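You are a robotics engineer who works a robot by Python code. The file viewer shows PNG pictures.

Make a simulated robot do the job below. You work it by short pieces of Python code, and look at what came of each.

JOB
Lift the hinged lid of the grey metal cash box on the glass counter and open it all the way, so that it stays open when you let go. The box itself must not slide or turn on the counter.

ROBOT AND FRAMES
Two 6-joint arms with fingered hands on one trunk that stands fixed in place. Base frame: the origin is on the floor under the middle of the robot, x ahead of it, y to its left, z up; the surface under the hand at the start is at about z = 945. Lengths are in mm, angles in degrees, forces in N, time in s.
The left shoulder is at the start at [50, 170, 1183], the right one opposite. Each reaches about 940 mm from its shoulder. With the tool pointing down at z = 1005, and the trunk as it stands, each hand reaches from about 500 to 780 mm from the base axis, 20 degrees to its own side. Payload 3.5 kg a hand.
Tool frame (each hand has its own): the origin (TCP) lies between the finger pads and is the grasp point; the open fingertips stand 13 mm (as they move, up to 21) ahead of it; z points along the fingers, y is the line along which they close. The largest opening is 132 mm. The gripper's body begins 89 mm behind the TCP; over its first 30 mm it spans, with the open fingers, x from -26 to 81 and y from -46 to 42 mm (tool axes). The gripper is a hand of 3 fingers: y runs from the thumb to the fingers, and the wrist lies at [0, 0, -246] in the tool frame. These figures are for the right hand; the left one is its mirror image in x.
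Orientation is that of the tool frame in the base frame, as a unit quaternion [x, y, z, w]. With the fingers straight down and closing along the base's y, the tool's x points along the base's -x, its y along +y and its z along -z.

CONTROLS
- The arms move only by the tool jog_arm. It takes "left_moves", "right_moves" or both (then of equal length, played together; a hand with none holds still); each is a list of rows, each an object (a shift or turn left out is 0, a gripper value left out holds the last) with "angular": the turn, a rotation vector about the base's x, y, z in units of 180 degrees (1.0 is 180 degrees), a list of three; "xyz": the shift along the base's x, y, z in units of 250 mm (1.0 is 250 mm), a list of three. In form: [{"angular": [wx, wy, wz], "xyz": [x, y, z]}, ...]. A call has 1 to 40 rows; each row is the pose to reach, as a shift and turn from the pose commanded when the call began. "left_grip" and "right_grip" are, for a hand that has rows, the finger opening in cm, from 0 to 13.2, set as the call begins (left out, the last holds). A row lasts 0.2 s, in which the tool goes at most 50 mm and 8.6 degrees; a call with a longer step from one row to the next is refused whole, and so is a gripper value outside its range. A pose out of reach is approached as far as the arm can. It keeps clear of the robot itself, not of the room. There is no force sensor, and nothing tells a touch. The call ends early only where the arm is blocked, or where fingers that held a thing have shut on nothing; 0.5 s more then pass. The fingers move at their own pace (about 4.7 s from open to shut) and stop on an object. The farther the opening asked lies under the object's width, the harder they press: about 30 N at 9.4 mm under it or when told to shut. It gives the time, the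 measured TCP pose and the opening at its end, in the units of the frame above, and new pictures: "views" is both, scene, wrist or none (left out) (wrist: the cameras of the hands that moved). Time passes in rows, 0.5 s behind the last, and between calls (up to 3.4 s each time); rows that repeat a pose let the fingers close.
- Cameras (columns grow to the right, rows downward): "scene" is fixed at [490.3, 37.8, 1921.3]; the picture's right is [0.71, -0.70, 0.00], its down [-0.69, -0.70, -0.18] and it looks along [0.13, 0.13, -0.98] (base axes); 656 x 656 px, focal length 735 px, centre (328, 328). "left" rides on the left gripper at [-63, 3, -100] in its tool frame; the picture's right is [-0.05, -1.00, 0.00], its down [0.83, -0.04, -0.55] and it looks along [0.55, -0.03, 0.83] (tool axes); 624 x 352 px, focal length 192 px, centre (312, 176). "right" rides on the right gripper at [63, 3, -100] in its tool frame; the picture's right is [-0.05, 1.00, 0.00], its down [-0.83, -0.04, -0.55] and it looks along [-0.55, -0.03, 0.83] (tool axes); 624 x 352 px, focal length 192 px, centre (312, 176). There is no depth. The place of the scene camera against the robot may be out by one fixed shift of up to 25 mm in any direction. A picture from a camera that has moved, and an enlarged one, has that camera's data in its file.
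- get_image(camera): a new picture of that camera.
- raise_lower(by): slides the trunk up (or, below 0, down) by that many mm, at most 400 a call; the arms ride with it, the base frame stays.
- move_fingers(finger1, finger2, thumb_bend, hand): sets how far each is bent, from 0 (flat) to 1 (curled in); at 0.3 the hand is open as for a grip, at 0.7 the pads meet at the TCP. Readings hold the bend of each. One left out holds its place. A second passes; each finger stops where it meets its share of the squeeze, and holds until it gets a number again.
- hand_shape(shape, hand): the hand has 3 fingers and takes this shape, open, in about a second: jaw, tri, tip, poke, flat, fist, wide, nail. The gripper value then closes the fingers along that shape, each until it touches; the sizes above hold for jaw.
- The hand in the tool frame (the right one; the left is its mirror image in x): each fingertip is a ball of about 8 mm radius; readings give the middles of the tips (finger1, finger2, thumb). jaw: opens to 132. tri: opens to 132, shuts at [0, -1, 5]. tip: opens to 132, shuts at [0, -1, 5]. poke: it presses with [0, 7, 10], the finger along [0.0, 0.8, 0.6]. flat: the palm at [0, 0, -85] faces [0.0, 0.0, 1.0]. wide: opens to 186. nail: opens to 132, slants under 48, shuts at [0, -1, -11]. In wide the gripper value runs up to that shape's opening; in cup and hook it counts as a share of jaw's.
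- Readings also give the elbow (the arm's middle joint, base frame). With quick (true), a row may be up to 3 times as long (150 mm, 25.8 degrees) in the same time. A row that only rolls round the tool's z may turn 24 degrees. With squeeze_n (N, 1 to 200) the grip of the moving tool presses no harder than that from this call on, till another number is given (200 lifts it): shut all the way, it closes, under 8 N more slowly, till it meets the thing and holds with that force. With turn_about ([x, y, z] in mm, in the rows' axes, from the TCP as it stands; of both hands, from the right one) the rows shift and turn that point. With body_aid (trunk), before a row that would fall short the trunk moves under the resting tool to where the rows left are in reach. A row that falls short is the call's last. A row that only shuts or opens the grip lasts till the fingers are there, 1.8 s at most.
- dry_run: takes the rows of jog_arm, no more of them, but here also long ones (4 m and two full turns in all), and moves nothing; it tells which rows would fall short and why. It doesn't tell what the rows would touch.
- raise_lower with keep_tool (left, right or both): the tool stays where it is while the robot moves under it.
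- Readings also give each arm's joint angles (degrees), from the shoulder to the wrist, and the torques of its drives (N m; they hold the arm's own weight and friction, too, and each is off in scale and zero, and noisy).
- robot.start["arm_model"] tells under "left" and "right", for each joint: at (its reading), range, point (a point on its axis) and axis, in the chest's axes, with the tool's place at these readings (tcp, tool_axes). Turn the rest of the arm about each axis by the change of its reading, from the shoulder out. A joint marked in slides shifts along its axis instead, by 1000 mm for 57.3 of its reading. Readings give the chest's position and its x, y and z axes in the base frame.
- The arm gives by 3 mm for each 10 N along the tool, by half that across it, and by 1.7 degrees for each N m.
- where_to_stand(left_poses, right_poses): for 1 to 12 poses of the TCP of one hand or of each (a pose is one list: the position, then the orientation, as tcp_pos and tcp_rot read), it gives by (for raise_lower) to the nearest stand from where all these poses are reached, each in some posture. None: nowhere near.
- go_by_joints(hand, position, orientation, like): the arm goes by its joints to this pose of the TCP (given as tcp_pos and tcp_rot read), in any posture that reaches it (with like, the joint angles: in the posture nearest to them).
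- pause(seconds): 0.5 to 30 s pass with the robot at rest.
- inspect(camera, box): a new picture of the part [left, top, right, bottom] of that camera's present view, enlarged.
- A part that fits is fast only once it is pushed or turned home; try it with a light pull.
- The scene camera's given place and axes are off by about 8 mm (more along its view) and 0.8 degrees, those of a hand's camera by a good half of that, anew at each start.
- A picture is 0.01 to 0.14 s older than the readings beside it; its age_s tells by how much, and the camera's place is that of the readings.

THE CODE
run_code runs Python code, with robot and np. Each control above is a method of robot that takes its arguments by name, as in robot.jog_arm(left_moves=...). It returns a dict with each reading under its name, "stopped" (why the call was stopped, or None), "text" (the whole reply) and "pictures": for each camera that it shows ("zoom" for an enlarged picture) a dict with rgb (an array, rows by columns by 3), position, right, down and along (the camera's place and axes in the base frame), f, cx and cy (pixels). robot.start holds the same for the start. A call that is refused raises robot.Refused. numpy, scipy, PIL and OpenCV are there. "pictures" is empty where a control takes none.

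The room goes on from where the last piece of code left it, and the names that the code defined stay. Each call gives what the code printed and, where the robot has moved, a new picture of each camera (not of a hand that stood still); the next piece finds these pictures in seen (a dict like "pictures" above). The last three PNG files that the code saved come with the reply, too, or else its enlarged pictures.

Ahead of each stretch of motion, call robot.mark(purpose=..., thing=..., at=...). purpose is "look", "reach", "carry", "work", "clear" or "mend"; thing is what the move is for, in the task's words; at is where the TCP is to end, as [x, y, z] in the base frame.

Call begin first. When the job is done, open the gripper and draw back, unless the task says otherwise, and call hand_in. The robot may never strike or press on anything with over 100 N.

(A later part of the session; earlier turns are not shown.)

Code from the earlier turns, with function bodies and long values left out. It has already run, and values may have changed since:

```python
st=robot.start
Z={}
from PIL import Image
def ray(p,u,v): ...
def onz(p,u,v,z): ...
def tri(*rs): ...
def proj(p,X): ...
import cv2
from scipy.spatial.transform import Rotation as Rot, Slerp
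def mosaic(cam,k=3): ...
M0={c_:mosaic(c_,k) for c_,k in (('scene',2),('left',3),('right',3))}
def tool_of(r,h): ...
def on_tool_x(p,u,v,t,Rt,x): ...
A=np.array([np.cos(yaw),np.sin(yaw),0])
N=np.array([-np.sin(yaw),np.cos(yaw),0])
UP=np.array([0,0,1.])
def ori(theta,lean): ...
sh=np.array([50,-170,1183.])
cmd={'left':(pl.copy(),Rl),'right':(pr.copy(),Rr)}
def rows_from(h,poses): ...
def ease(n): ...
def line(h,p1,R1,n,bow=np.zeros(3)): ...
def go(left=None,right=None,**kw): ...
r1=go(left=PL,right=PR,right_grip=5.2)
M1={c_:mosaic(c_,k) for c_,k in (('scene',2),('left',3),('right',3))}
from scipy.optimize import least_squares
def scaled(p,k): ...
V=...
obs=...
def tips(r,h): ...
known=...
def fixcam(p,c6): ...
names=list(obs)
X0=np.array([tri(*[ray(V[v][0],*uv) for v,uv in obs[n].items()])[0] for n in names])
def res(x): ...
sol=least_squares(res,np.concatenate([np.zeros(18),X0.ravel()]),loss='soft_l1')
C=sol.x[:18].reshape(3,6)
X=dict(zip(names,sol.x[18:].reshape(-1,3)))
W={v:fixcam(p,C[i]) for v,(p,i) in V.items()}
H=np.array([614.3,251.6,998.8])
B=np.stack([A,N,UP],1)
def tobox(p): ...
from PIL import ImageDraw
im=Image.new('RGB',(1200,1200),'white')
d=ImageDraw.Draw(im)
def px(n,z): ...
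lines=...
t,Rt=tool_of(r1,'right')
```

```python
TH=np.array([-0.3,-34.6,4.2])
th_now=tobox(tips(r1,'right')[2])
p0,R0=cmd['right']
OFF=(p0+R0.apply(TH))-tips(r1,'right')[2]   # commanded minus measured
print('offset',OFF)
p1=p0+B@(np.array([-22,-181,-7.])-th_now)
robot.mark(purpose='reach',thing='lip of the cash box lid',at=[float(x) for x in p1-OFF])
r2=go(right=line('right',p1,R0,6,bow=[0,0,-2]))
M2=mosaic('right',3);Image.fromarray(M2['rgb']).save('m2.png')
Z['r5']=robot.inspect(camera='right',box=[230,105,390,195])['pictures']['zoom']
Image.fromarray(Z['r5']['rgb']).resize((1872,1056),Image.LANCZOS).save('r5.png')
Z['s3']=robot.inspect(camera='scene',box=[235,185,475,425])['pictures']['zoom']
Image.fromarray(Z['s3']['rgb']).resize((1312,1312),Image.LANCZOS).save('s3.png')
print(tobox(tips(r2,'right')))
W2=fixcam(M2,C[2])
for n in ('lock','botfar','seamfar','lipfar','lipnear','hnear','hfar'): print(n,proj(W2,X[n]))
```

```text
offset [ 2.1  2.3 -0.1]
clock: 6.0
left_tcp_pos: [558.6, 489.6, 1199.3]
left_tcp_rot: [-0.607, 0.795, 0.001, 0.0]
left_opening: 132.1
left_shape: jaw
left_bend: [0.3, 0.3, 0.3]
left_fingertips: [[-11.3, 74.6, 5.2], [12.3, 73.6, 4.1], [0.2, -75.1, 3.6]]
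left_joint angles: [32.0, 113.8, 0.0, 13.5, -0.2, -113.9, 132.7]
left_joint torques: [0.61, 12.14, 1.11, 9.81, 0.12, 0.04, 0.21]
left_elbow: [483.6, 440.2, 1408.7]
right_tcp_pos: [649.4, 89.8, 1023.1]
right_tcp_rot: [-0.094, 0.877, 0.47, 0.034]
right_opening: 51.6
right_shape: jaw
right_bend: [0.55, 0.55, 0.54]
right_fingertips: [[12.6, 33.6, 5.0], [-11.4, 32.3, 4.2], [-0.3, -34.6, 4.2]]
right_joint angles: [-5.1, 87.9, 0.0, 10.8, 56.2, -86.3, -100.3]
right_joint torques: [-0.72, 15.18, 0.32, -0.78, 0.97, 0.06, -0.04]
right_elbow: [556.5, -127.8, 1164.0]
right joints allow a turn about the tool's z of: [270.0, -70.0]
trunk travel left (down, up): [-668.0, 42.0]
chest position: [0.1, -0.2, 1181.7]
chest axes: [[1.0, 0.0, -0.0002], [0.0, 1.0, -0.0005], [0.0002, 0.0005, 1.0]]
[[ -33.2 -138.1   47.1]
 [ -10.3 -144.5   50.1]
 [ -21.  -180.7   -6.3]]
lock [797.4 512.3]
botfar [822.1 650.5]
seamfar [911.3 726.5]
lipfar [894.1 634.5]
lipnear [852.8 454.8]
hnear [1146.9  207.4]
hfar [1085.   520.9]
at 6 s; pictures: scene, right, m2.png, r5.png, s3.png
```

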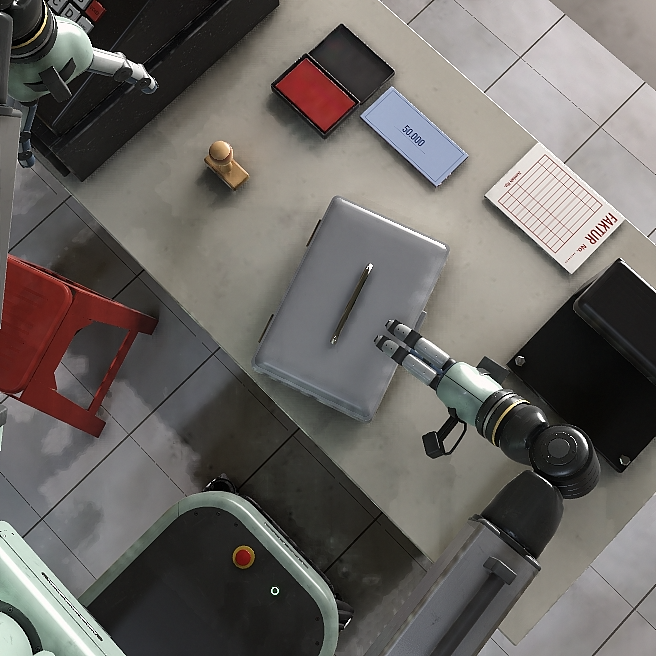

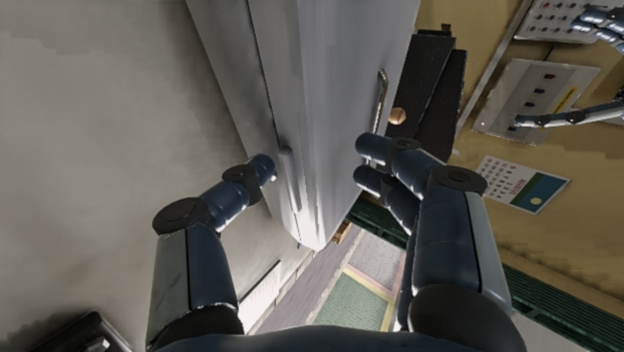

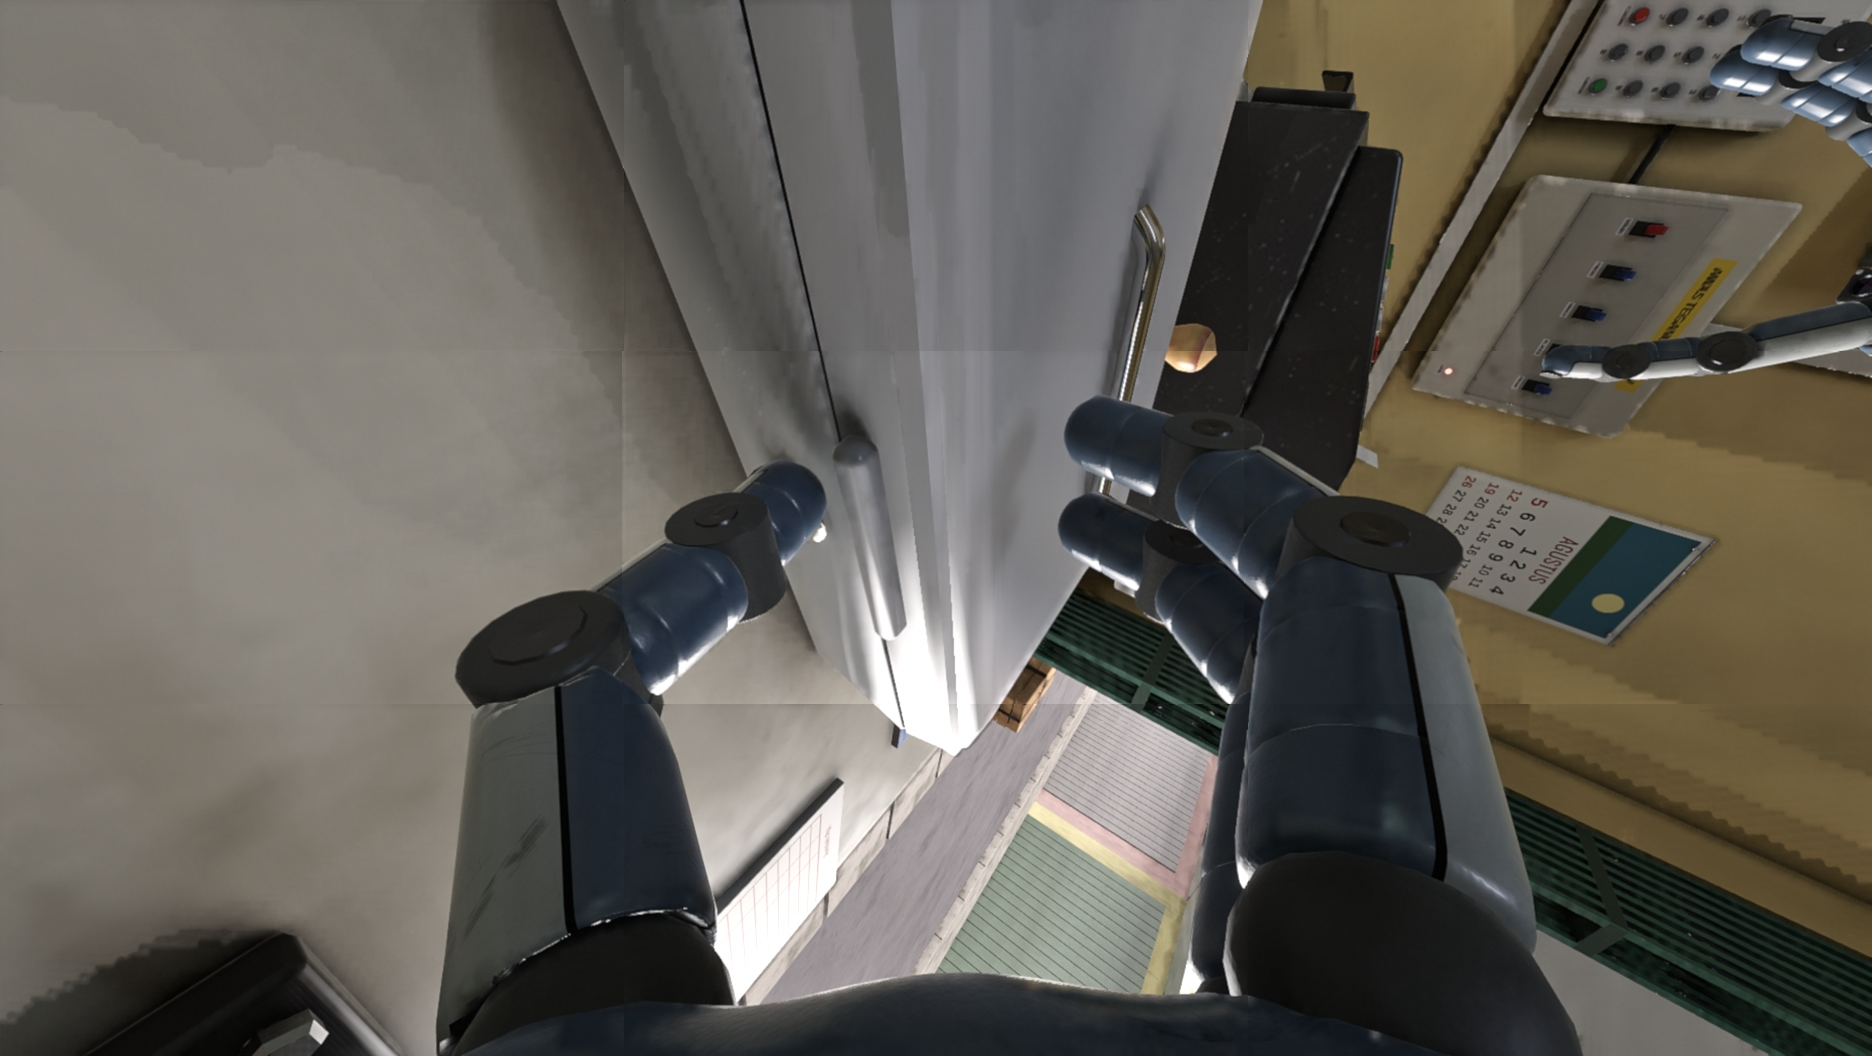

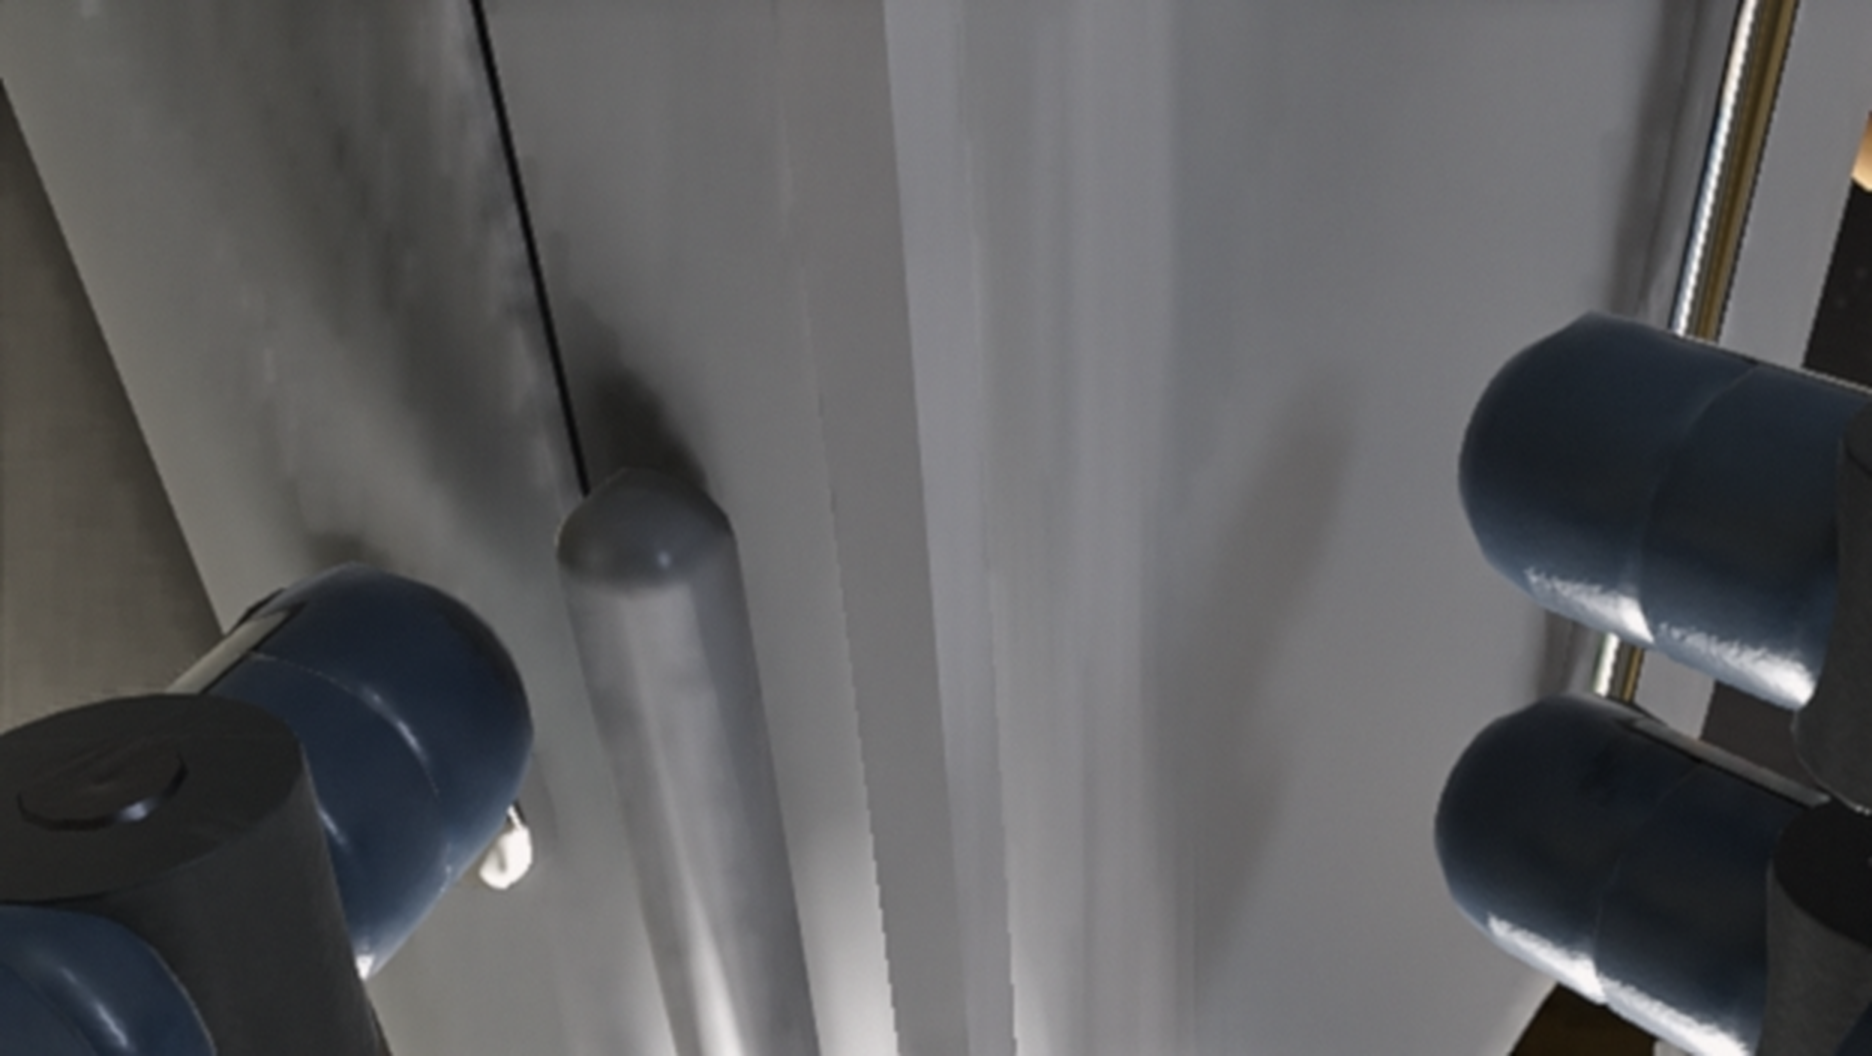

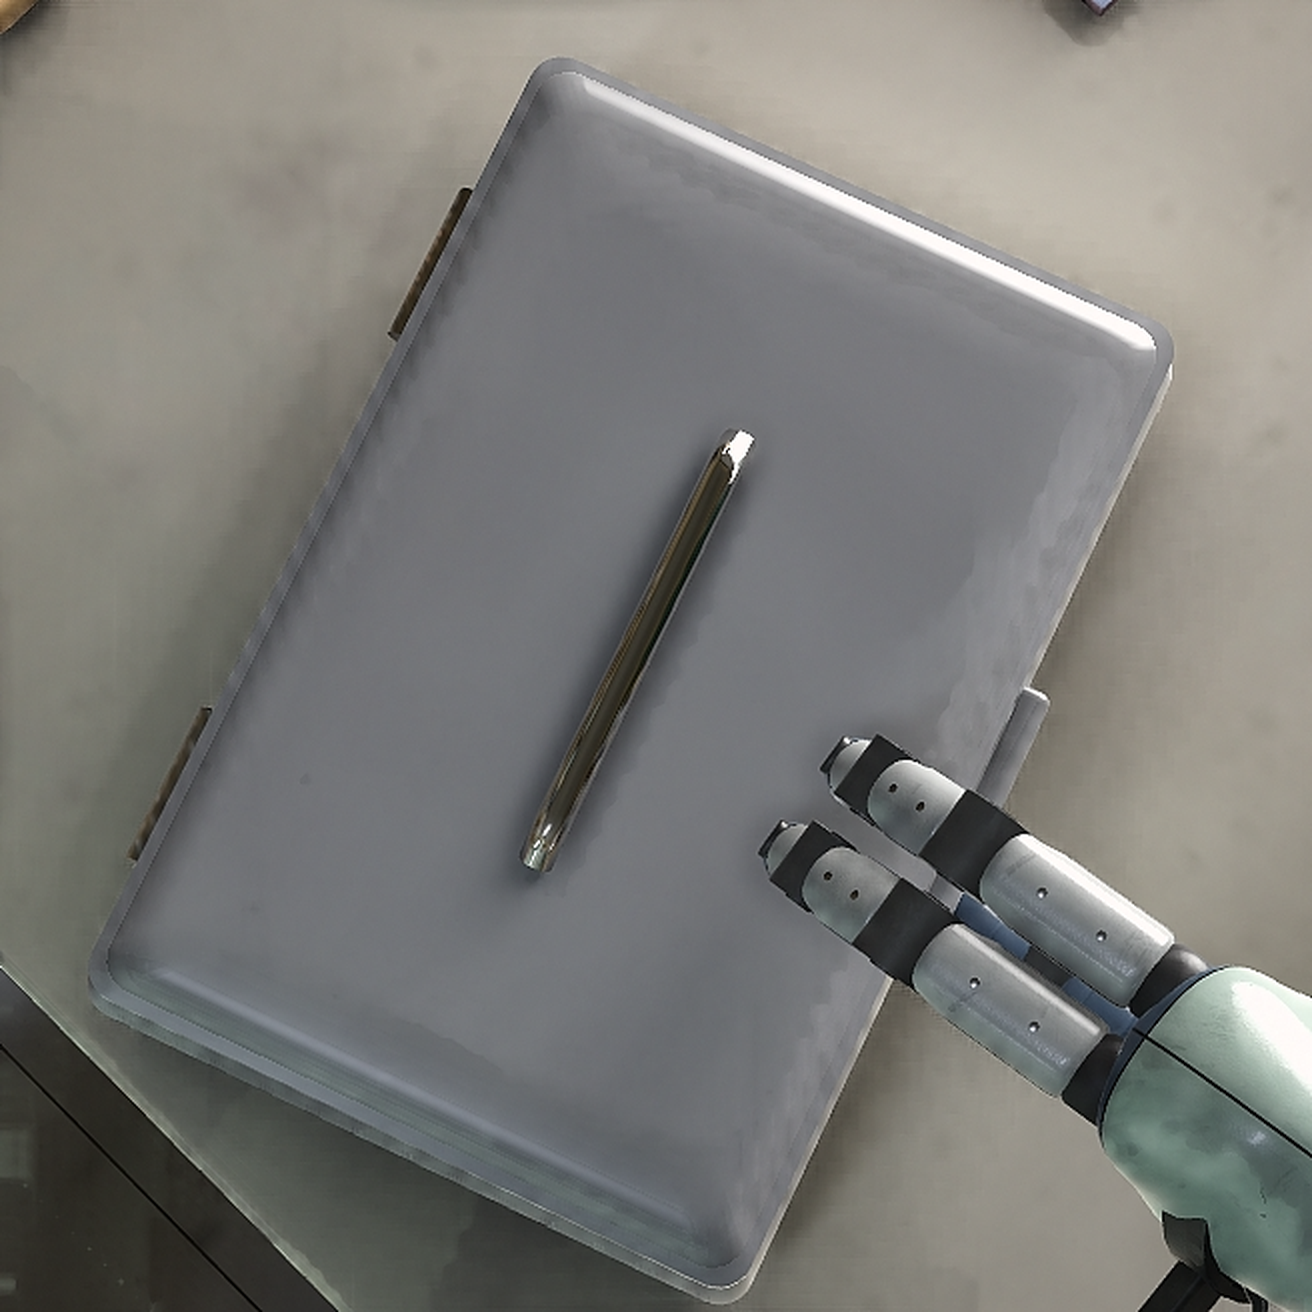

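```python
Ws=fixcam(scaled(Z['s3'],2),C[0])
T=tips(r2,'right');print(proj(Ws,T))
print(tobox(onz(Ws,766,836,T[0][2])),tobox(onz(Ws,827,751,T[1][2])))
print(tobox(onz(Ws,1090,548,1016)),tobox(onz(Ws,850,1068,1016)),tobox(onz(Ws,850,1068,999)))
T1=tips(r1,'right');print(tobox(onz(Ws,926,918,T1[0][2]))-tobox(T1[0]),tobox(onz(Ws,986,832,T1[1][2]))-tobox(T1[1]))
def lidframe(phi):
    c_,s_=np.cos(np.radians(phi)),np.sin(np.radians(phi))
    return np.stack([A,-N*c_+UP*s_,N*s_+UP*c_],1)
def tolid(p,phi): return (np.array(p)-H)@lidframe(phi)
def oriphi(phi):
    th=np.interp(phi,[0,80,110,130],[35,90,92,92]);ln=np.interp(phi,[0,80],[15,20]);ro=np.interp(phi,[0,20,80],[0,0,22])
    return ori(th,ln)*Rot.from_euler('z',-ro,degrees=True)
def pose(phi,w=51.6,a=-21,r=178.3,t=-2.5):
    R=oriphi(phi);th=np.array([-0.3,-(w/2+8.8),4.2])
    return H+lidframe(phi)@np.array([a,r,t])-R.apply(th)+OFF,R
OFF=((cmd['right'][0]+cmd['right'][1].apply(TH))-T[2]+OFF)/2;print(OFF)
lw=np.array([558.6,489.6,1445]);ls=np.array([50,170,1183.]);ld=(lw-ls)/np.linalg.norm(lw-ls)
for phi in (0,15,30,45,60,70,80,90,100,110,120):
    p,R=pose(phi);p=p-OFF;w_=p+R.apply([0,0,-246]);cam=p+R.apply([75,0,-100])
    print(phi,p,tolid(p+R.apply([12.6,33.6,5]),phi),tolid(p+R.apply([-11.4,32.3,4.2]),phi),round(np.linalg.norm(w_-sh)),round(np.linalg.norm(np.cross(w_-ls,ld))),round(np.linalg.norm(np.cross(cam-ls,ld))))
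print(robot.dry_run(right_moves=rows_from('right',[pose(p) for p in range(0,121,5)]))['text'])
```

```text
[[789.4 859. ]
 [860.3 775.8]
 [966.7 927.4]]
[ -30.8 -131.3   47.1] [  -8.4 -135.7   50.1]
[  67.5 -169.7   17.2] [ -65.6 -169.6   17.2] [ -63.3 -169.8    0.2]
[4.  7.7 0. ] [ 3.2 10.1  0. ]
[ 1.7  2.  -0.4]
0 [ 648.6   92.  1026.9] [-33.3 135.8  51. ] [-10.3 142.3  53.9] 608 585 491
15 [ 644.9  102.  1069.7] [-33.2 140.2  54.2] [-10.3 147.2  56.8] 598 531 451
30 [ 635.3  121.9 1108. ] [-37.3 144.   55.6] [-14.5 150.9  59.2] 594 469 408
45 [ 621.5  150.4 1139. ] [-43.2 147.5  55.6] [-20.7 154.2  60.9] 596 398 363
60 [ 605.5  185.5 1160.9] [-48.9 150.8  54.8] [-26.9 157.5  61.8] 607 321 316
70 [ 593.9  211.3 1169.7] [-52.5 152.9  53.9] [-30.9 159.7  62. ] 618 267 283
80 [ 582.   238.3 1173.4] [-56.  154.8  52.7] [-34.9 161.8  61.8] 631 212 252
90 [ 571.5  267.4 1176.1] [-56.  164.   55.7] [-34.9 172.5  63.6] 644 179 223
100 [ 560.9  296.5 1173.5] [-56.  173.7  57.3] [-34.9 183.3  63.7] 656 146 198
110 [ 550.6  324.8 1165.5] [-56.  183.4  57.2] [-34.9 193.9  62. ] 667 113 179
120 [ 540.9  351.4 1152.8] [-56.  193.7  55.4] [-34.9 204.9  58.3] 677 83 169
every row is in reach
right fingertips at the last pose, as now bent (base frame): [[514.0, 370.0, 1139.0], [530.0, 386.0, 1146.0], [565.0, 327.0, 1155.0]]
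at 6 s; pictures: scene
```

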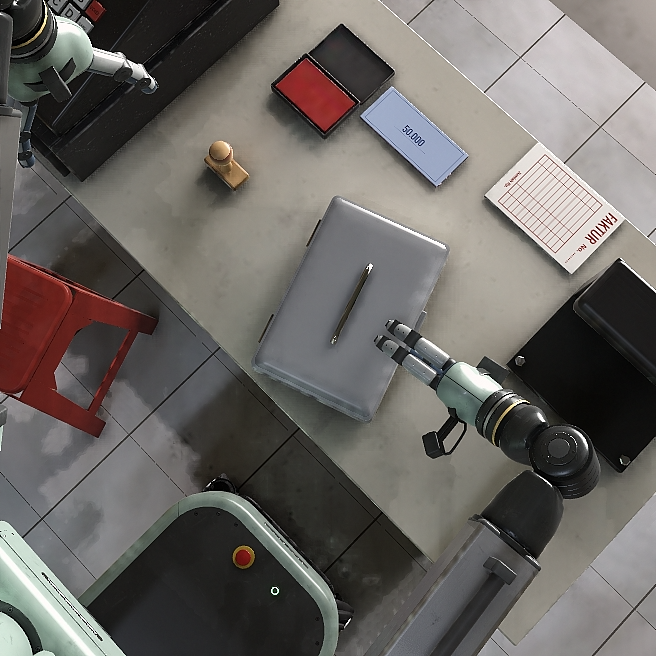

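```python
robot.mark(purpose='work',thing='hinged lid of the grey metal cash box',at=[float(x) for x in pose(15)[0]-OFF])
r3=go(right=[pose(0,r=178.6,t=-5.5)]+[pose(p) for p in (0,1.2,3,5.5,8.5,11.5,13.8,15)])
def look(tag):
    m=mosaic('right',3);Image.fromarray(m['rgb']).save(f'r_{tag}.png')
    s=robot.inspect(camera='scene',box=[235,185,475,425])['pictures']['zoom']
    Image.fromarray(s['rgb']).resize((1312,1312),Image.LANCZOS).save(f's_{tag}.png')
    return fixcam(m,C[2]),fixcam(scaled(s,2),C[0])
W3,S3=look('3')
print(tolid(tips(r3,'right'),15))
def lidpt(n,phi): return H+lidframe(phi)@tolid(X[n],0)
for n in ('lipfar','lipnear','hnear','hfar'): print(n,proj(W3,lidpt(n,15)))
for n in ('lock','botfar','seamfar'): print(n,proj(W3,X[n]))
```

```text
clock: 8.2
left_tcp_pos: [558.9, 489.5, 1199.3]
left_tcp_rot: [-0.607, 0.795, 0.001, 0.0]
left_opening: 132.1
left_shape: jaw
left_bend: [0.3, 0.3, 0.3]
left_fingertips: [[-11.3, 74.6, 5.2], [12.3, 73.6, 4.1], [0.2, -75.1, 3.6]]
left_joint angles: [32.0, 113.8, 0.0, 13.5, -0.2, -113.9, 132.7]
left_joint torques: [0.72, 12.15, 1.04, 9.76, 0.12, 0.05, 0.21]
left_elbow: [483.6, 440.2, 1408.7]
right_tcp_pos: [645.9, 102.0, 1069.8]
right_tcp_rot: [-0.109, 0.91, 0.394, 0.06]
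right_opening: 50.9
right_shape: jaw
right_bend: [0.55, 0.55, 0.55]
right_fingertips: [[12.6, 33.6, 5.0], [-11.4, 32.3, 4.2], [0.3, -34.2, 3.7]]
right_joint angles: [-8.9, 95.2, 0.0, 10.3, 46.2, -85.8, -94.3]
right_joint torques: [-1.87, 15.96, 0.29, 1.99, 1.29, -0.17, -0.02]
right_elbow: [541.6, -95.7, 1229.4]
right joints allow a turn about the tool's z of: [260.0, -70.0]
trunk travel left (down, up): [-668.0, 42.0]
chest position: [0.3, -0.3, 1181.7]
chest axes: [[1.0, 0.0, -0.0005], [0.0, 1.0, -0.0004], [0.0005, 0.0004, 1.0]]
[[-32.4 140.6  54.3]
 [ -9.5 147.5  56.9]
 [-20.6 178.6  -2. ]]
lipfar [874.9 632.7]
lipnear [823.9 454.2]
hnear [1099.4  190.8]
hfar [1054.6  505.6]
lock [676.3 442.3]
botfar [755.  587.1]
seamfar [818.7 666.7]
at 8 s; pictures: scene, right, r_3.png, s_3.png
```

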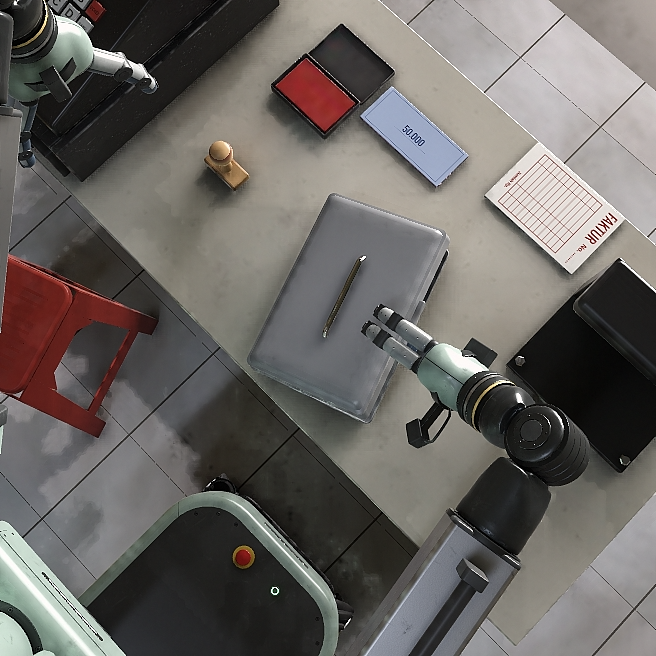

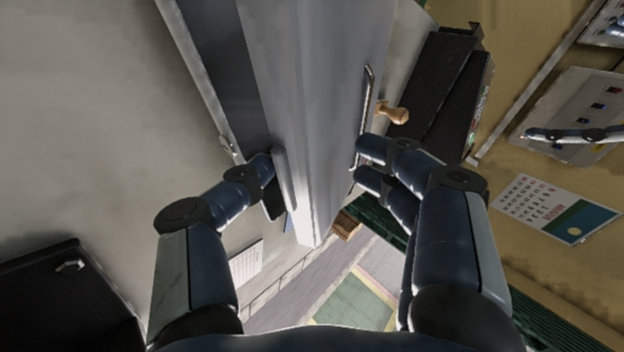

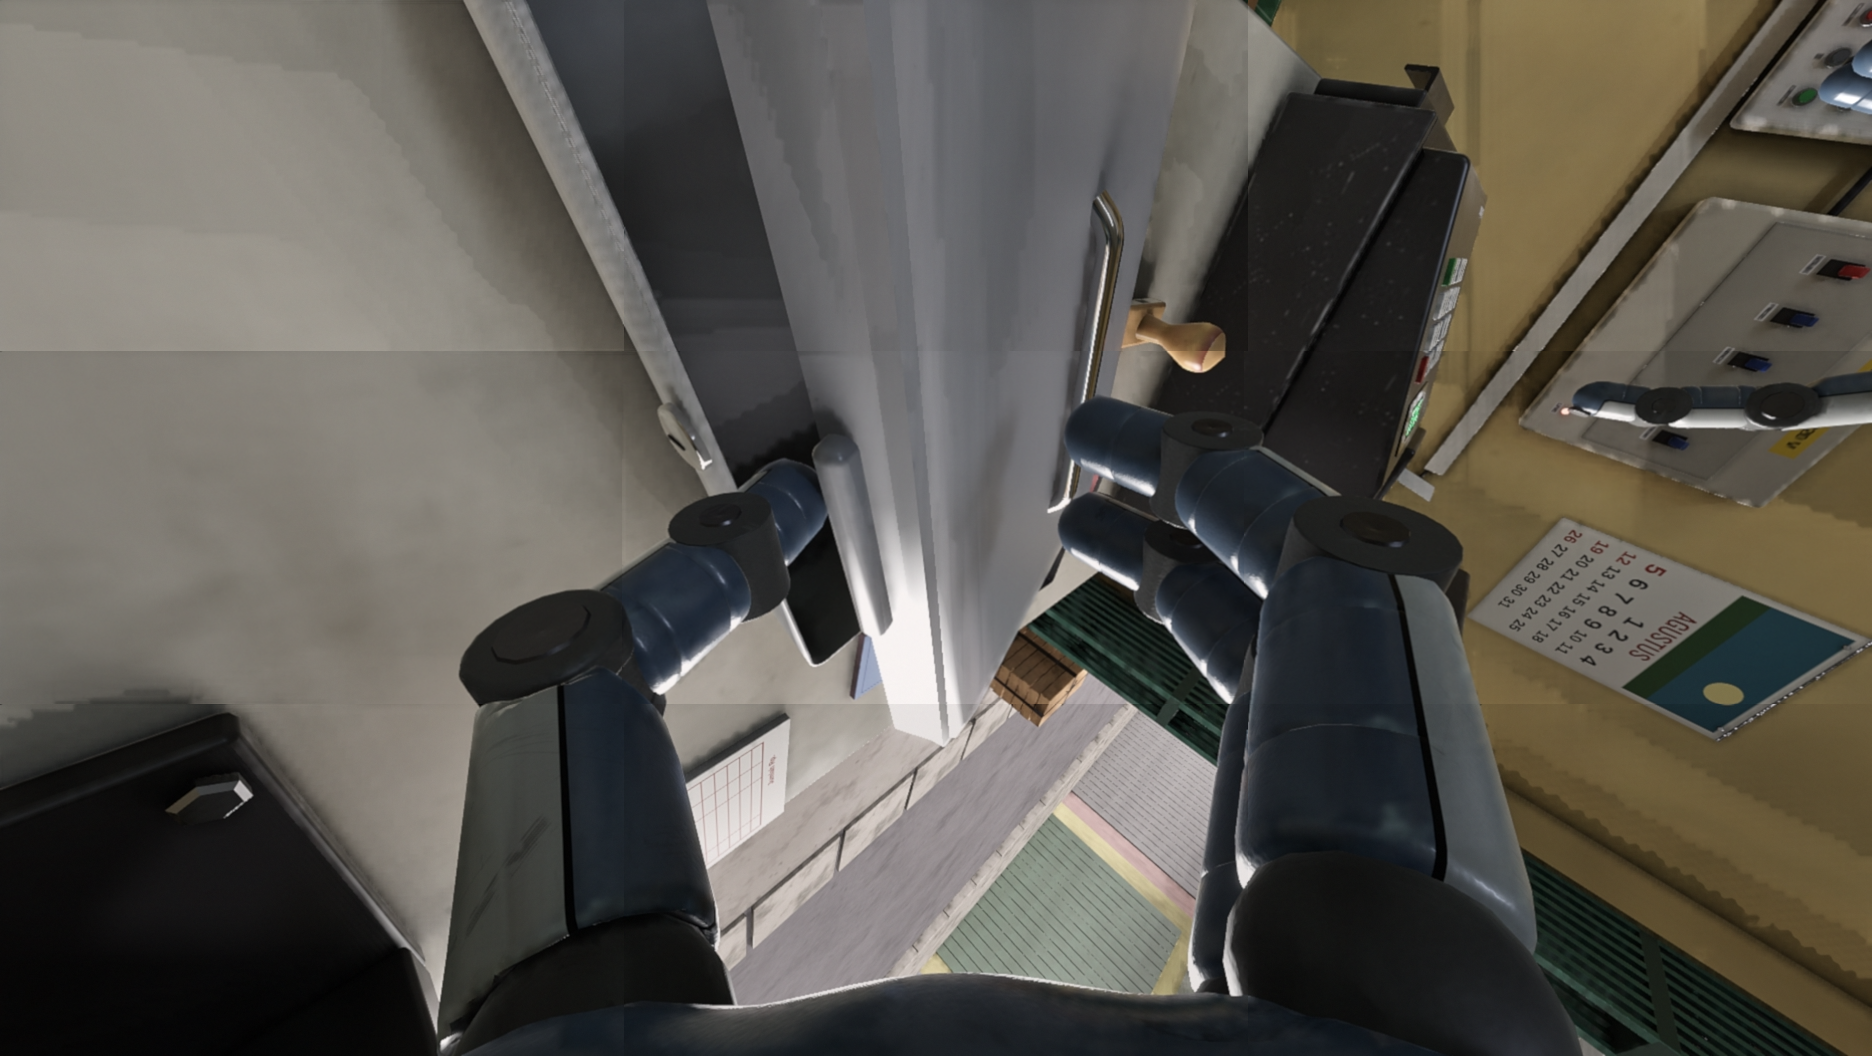

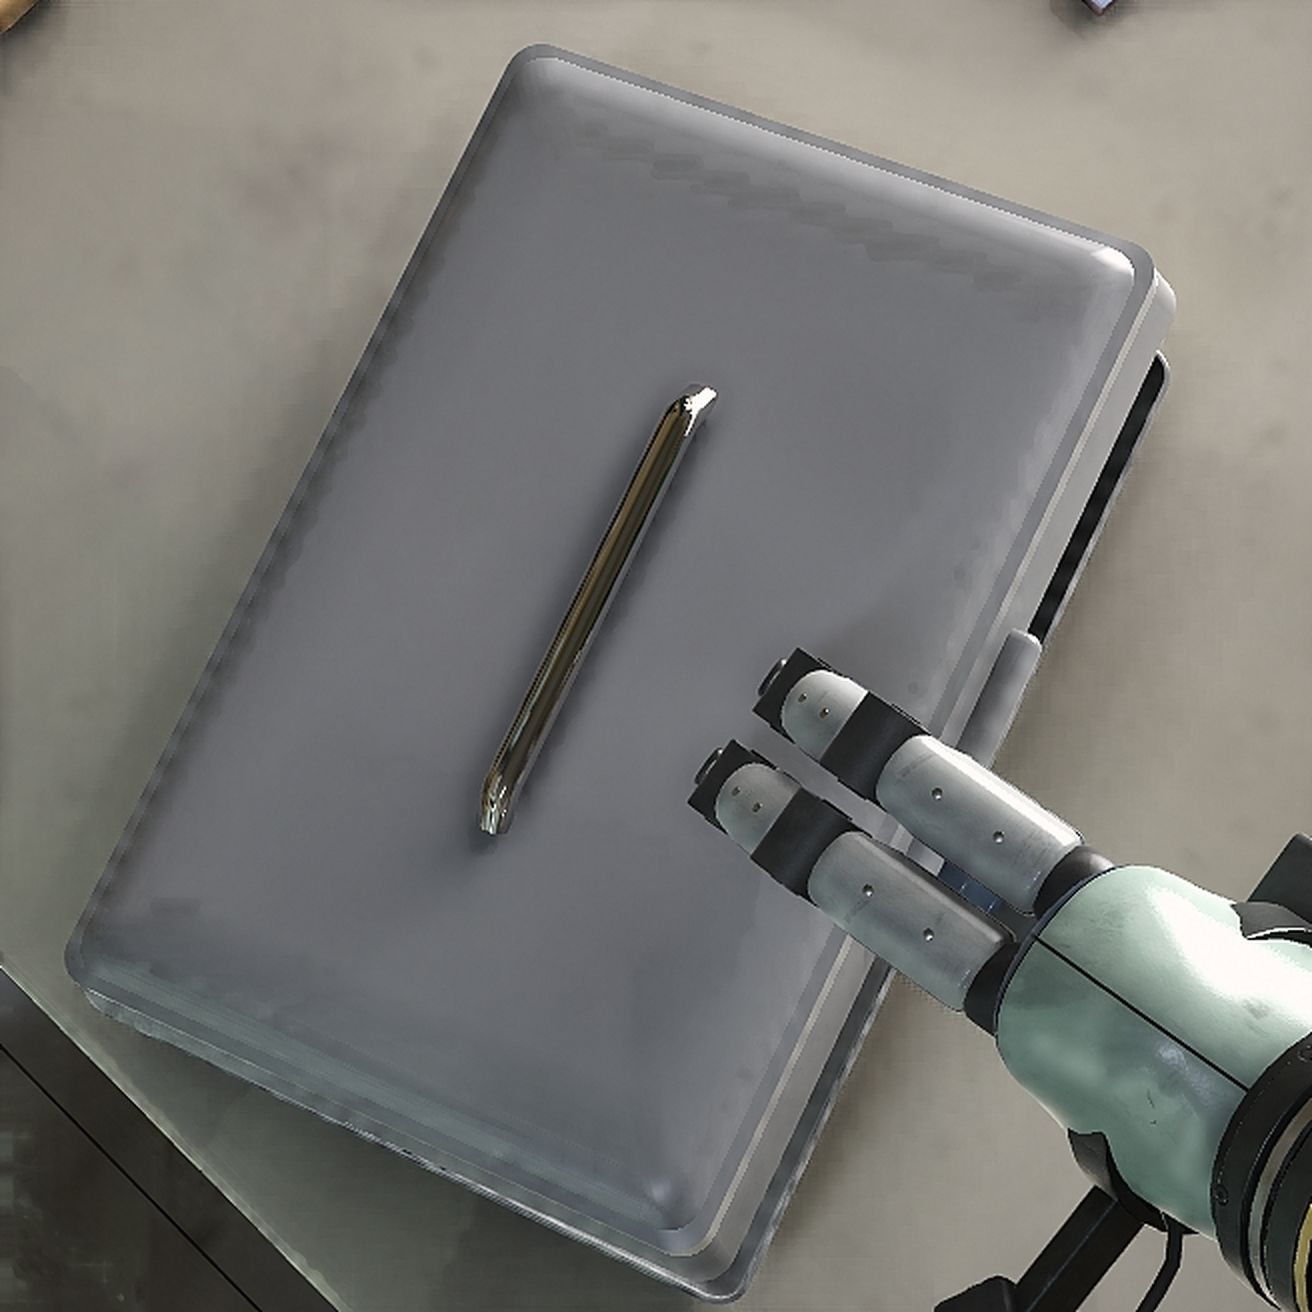

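```python
def cmp_left(tag):
    m=mosaic('left',3)
    box=(900,480,1280,830)
    a_=Image.fromarray(M1['left']['rgb']).crop(box).resize((950,875),Image.LANCZOS)
    b_=Image.fromarray(m['rgb']).crop(box).resize((950,875),Image.LANCZOS)
    im=Image.new('RGB',(1900,875));im.paste(a_,(0,0));im.paste(b_,(950,0));im.save(f'lc_{tag}.png')
    return fixcam(m,C[1])
L3=cmp_left('3')
def shift(a_,b_,box,m=8):
    l,t,r,bt=box
    g=lambda x:cv2.GaussianBlur(cv2.cvtColor(x,cv2.COLOR_RGB2GRAY).astype(np.float32),(0,0),0.8)
    res_=cv2.matchTemplate(g(b_)[t-m:bt+m,l-m:r+m],g(a_)[t:bt,l:r],cv2.TM_CCOEFF_NORMED)
    up=cv2.resize(res_,None,fx=10,fy=10,interpolation=cv2.INTER_CUBIC)
    _,mx,_,loc=cv2.minMaxLoc(up);return (np.array(loc)+.5)/10-.5-m,round(mx,2)
for nm,bx in (('hinge1',(965,645,1025,682)),('hinge2',(1145,568,1215,606)),('stamp',(1105,260,1205,390))):
    print(nm,shift(M1['left']['rgb'],L3['rgb'],bx))
print(tobox(onz(S3,1168,385,999)),tobox(onz(S3,1080,570,999)),tobox(onz(S3,850,1062,999)))
```

```text
hinge1 (array([-0.8, -0.4]), 0.85)
hinge2 (array([-0.3, -0.2]), 0.93)
stamp (array([-0.3,  0.2]), 0.99)
[ 116.4 -170.5    0.2] [  66.5 -169.9    0.2] [ -62.1 -169.2    0.2]
at 8 s; pictures: lc_3.png
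```

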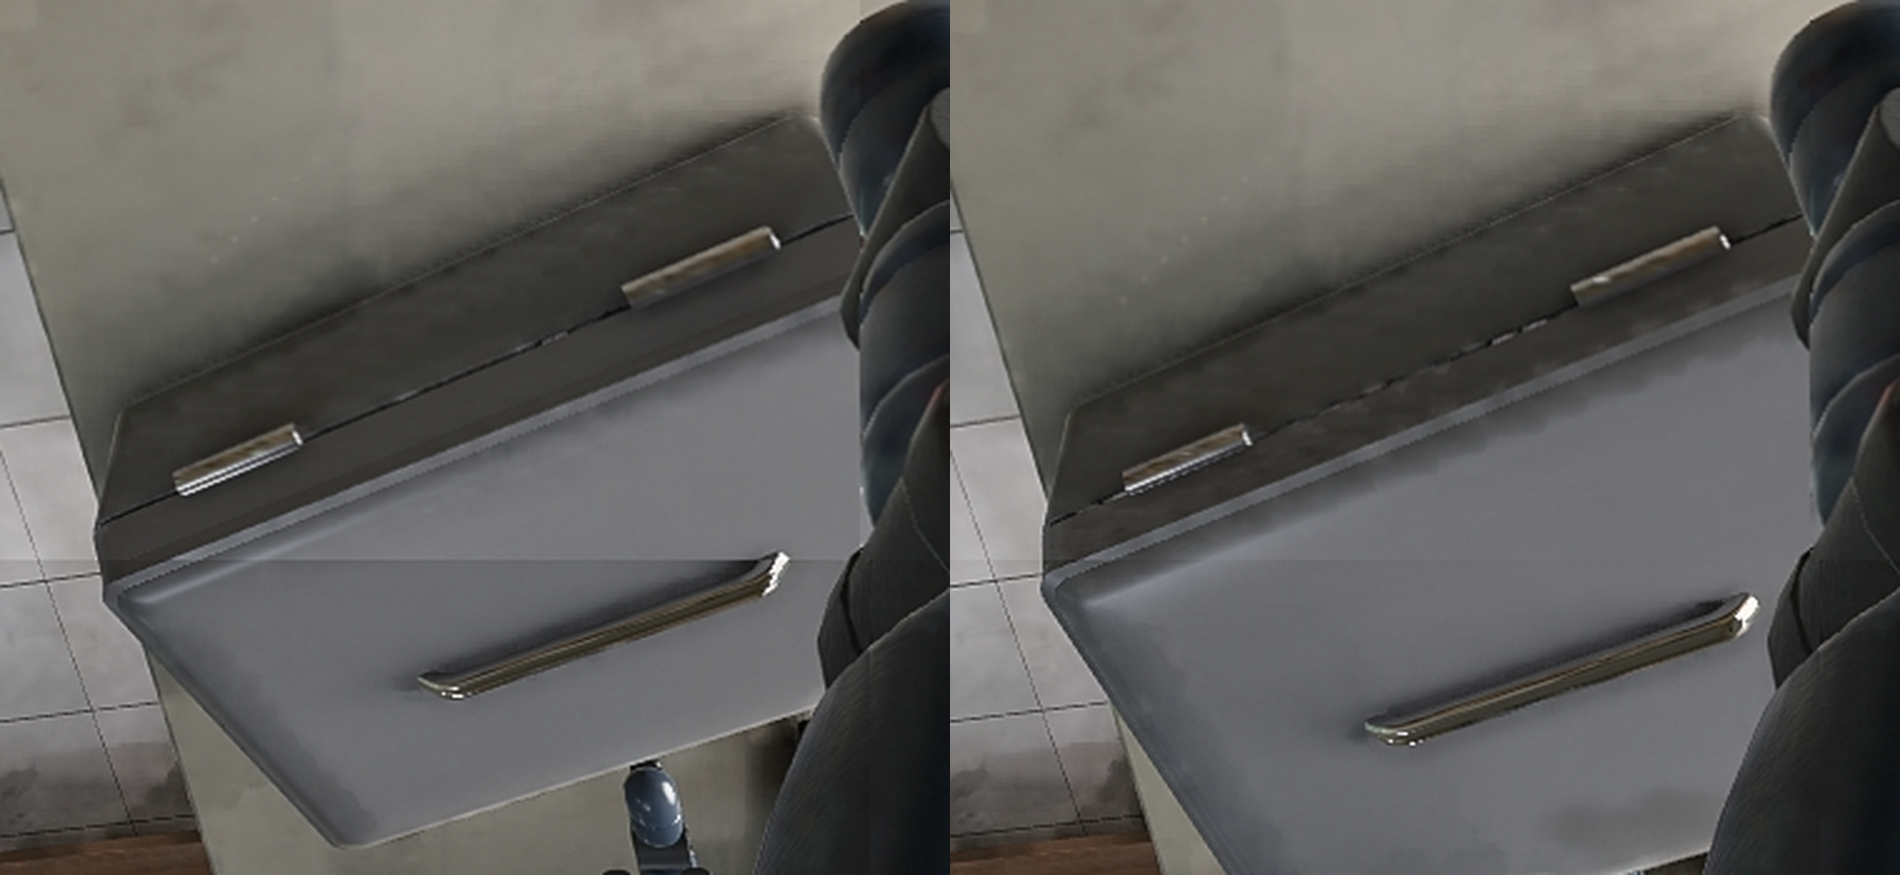

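```python
def oriphi(phi):
    th=np.interp(phi,[0,80,95,130],[35,90,97,97]);ln=np.interp(phi,[0,80,95],[15,20,22]);ro=np.interp(phi,[0,20,80,95],[0,0,26,36])
    return ori(th,ln)*Rot.from_euler('z',-ro,degrees=True)
for phi in (70,80,85,90,95):
    p,R=pose(phi);p=p-OFF;w_=p+R.apply([0,0,-246])
    f1=tolid(p+R.apply([12.6,33.6,5]),phi);f2=tolid(p+R.apply([-11.4,32.3,4.2]),phi)
    print(phi,f1,round(np.hypot(*f1[1:])),f2,round(np.hypot(*f2[1:])),round(np.linalg.norm(w_-sh)),round(np.linalg.norm(np.cross(w_-ls,ld))))
robot.mark(purpose='work',thing='hinged lid of the grey metal cash box',at=[float(x) for x in pose(50)[0]-OFF])
r4=go(right=[pose(15+35*s,r=178.7) for s in ease(11)])
W4,S4=look('4');L4=cmp_left('4')
print(tolid(tips(r4,'right'),50))
for n in ('lipfar','lipnear','hnear','hfar'): print(n,proj(W4,lidpt(n,50)),proj(S4,lidpt(n,50)))
for nm,bx in (('hinge1',(965,645,1025,682)),('hinge2',(1145,568,1215,606)),('stamp',(1105,260,1205,390))):
    print(nm,shift(M1['left']['rgb'],L4['rgb'],bx))
```

```text
70 [-55.8 152.2  51.6] 161 [-34.6 158.6  61. ] 170 616 268
80 [-59.7 153.9  49.7] 162 [-39.2 160.5  60.4] 171 629 212
85 [-62.5 155.1  48.1] 162 [-42.6 162.1  59.7] 173 633 188
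90 [-65.1 156.2  46.3] 163 [-45.9 163.5  58.8] 174 637 164
95 [-67.5 157.   44.4] 163 [-49.1 164.8  57.7] 175 641 141
clock: 10.7
left_tcp_pos: [558.6, 489.8, 1199.2]
left_tcp_rot: [-0.607, 0.795, 0.001, 0.0]
left_opening: 132.1
left_shape: jaw
left_bend: [0.3, 0.3, 0.3]
left_fingertips: [[-11.3, 74.6, 5.2], [12.3, 73.6, 4.1], [0.2, -75.1, 3.6]]
left_joint angles: [32.1, 113.8, 0.0, 13.5, -0.2, -113.9, 132.7]
left_joint torques: [0.66, 12.38, 1.25, 10.06, 0.14, 0.04, 0.21]
left_elbow: [483.6, 440.2, 1408.7]
right_tcp_pos: [617.2, 161.0, 1146.7]
right_tcp_rot: [-0.248, 0.94, 0.187, 0.144]
right_opening: 51.9
right_shape: jaw
right_bend: [0.55, 0.55, 0.54]
right_fingertips: [[12.6, 33.6, 5.0], [-11.4, 32.3, 4.2], [-0.1, -34.9, 3.8]]
right_joint angles: [-23.5, 107.9, 0.0, 10.2, 18.4, -87.5, -93.5]
right_joint torques: [-1.52, 15.0, 0.26, 8.21, 0.65, 0.22, -0.04]
right_elbow: [483.9, 20.2, 1337.4]
right joints allow a turn about the tool's z of: [260.0, -70.0]
trunk travel left (down, up): [-668.0, 42.0]
chest position: [0.1, -0.1, 1181.7]
chest axes: [[1.0, 0.0, -0.0002], [0.0, 1.0, -0.0006], [0.0002, 0.0006, 1.0]]
[[-45.5 148.5  53.7]
 [-23.3 154.8  60.3]
 [-19.6 178.8  -3.4]]
lipfar [835.3 620.8] [801.5 422.5]
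lipnear [837.3 456.2] [663.6 720. ]
hnear [1075.5  224.9] [302.1 713.6]
hfar [983.9 498.3] [524.6 262.7]
hinge1 (array([ 0.3, -0.1]), 0.28)
hinge2 (array([-0.1,  0.1]), 0.76)
stamp (array([0.2, 0.4]), 0.99)
at 11 s; pictures: scene, right, r_4.png, s_4.png, lc_4.png
```

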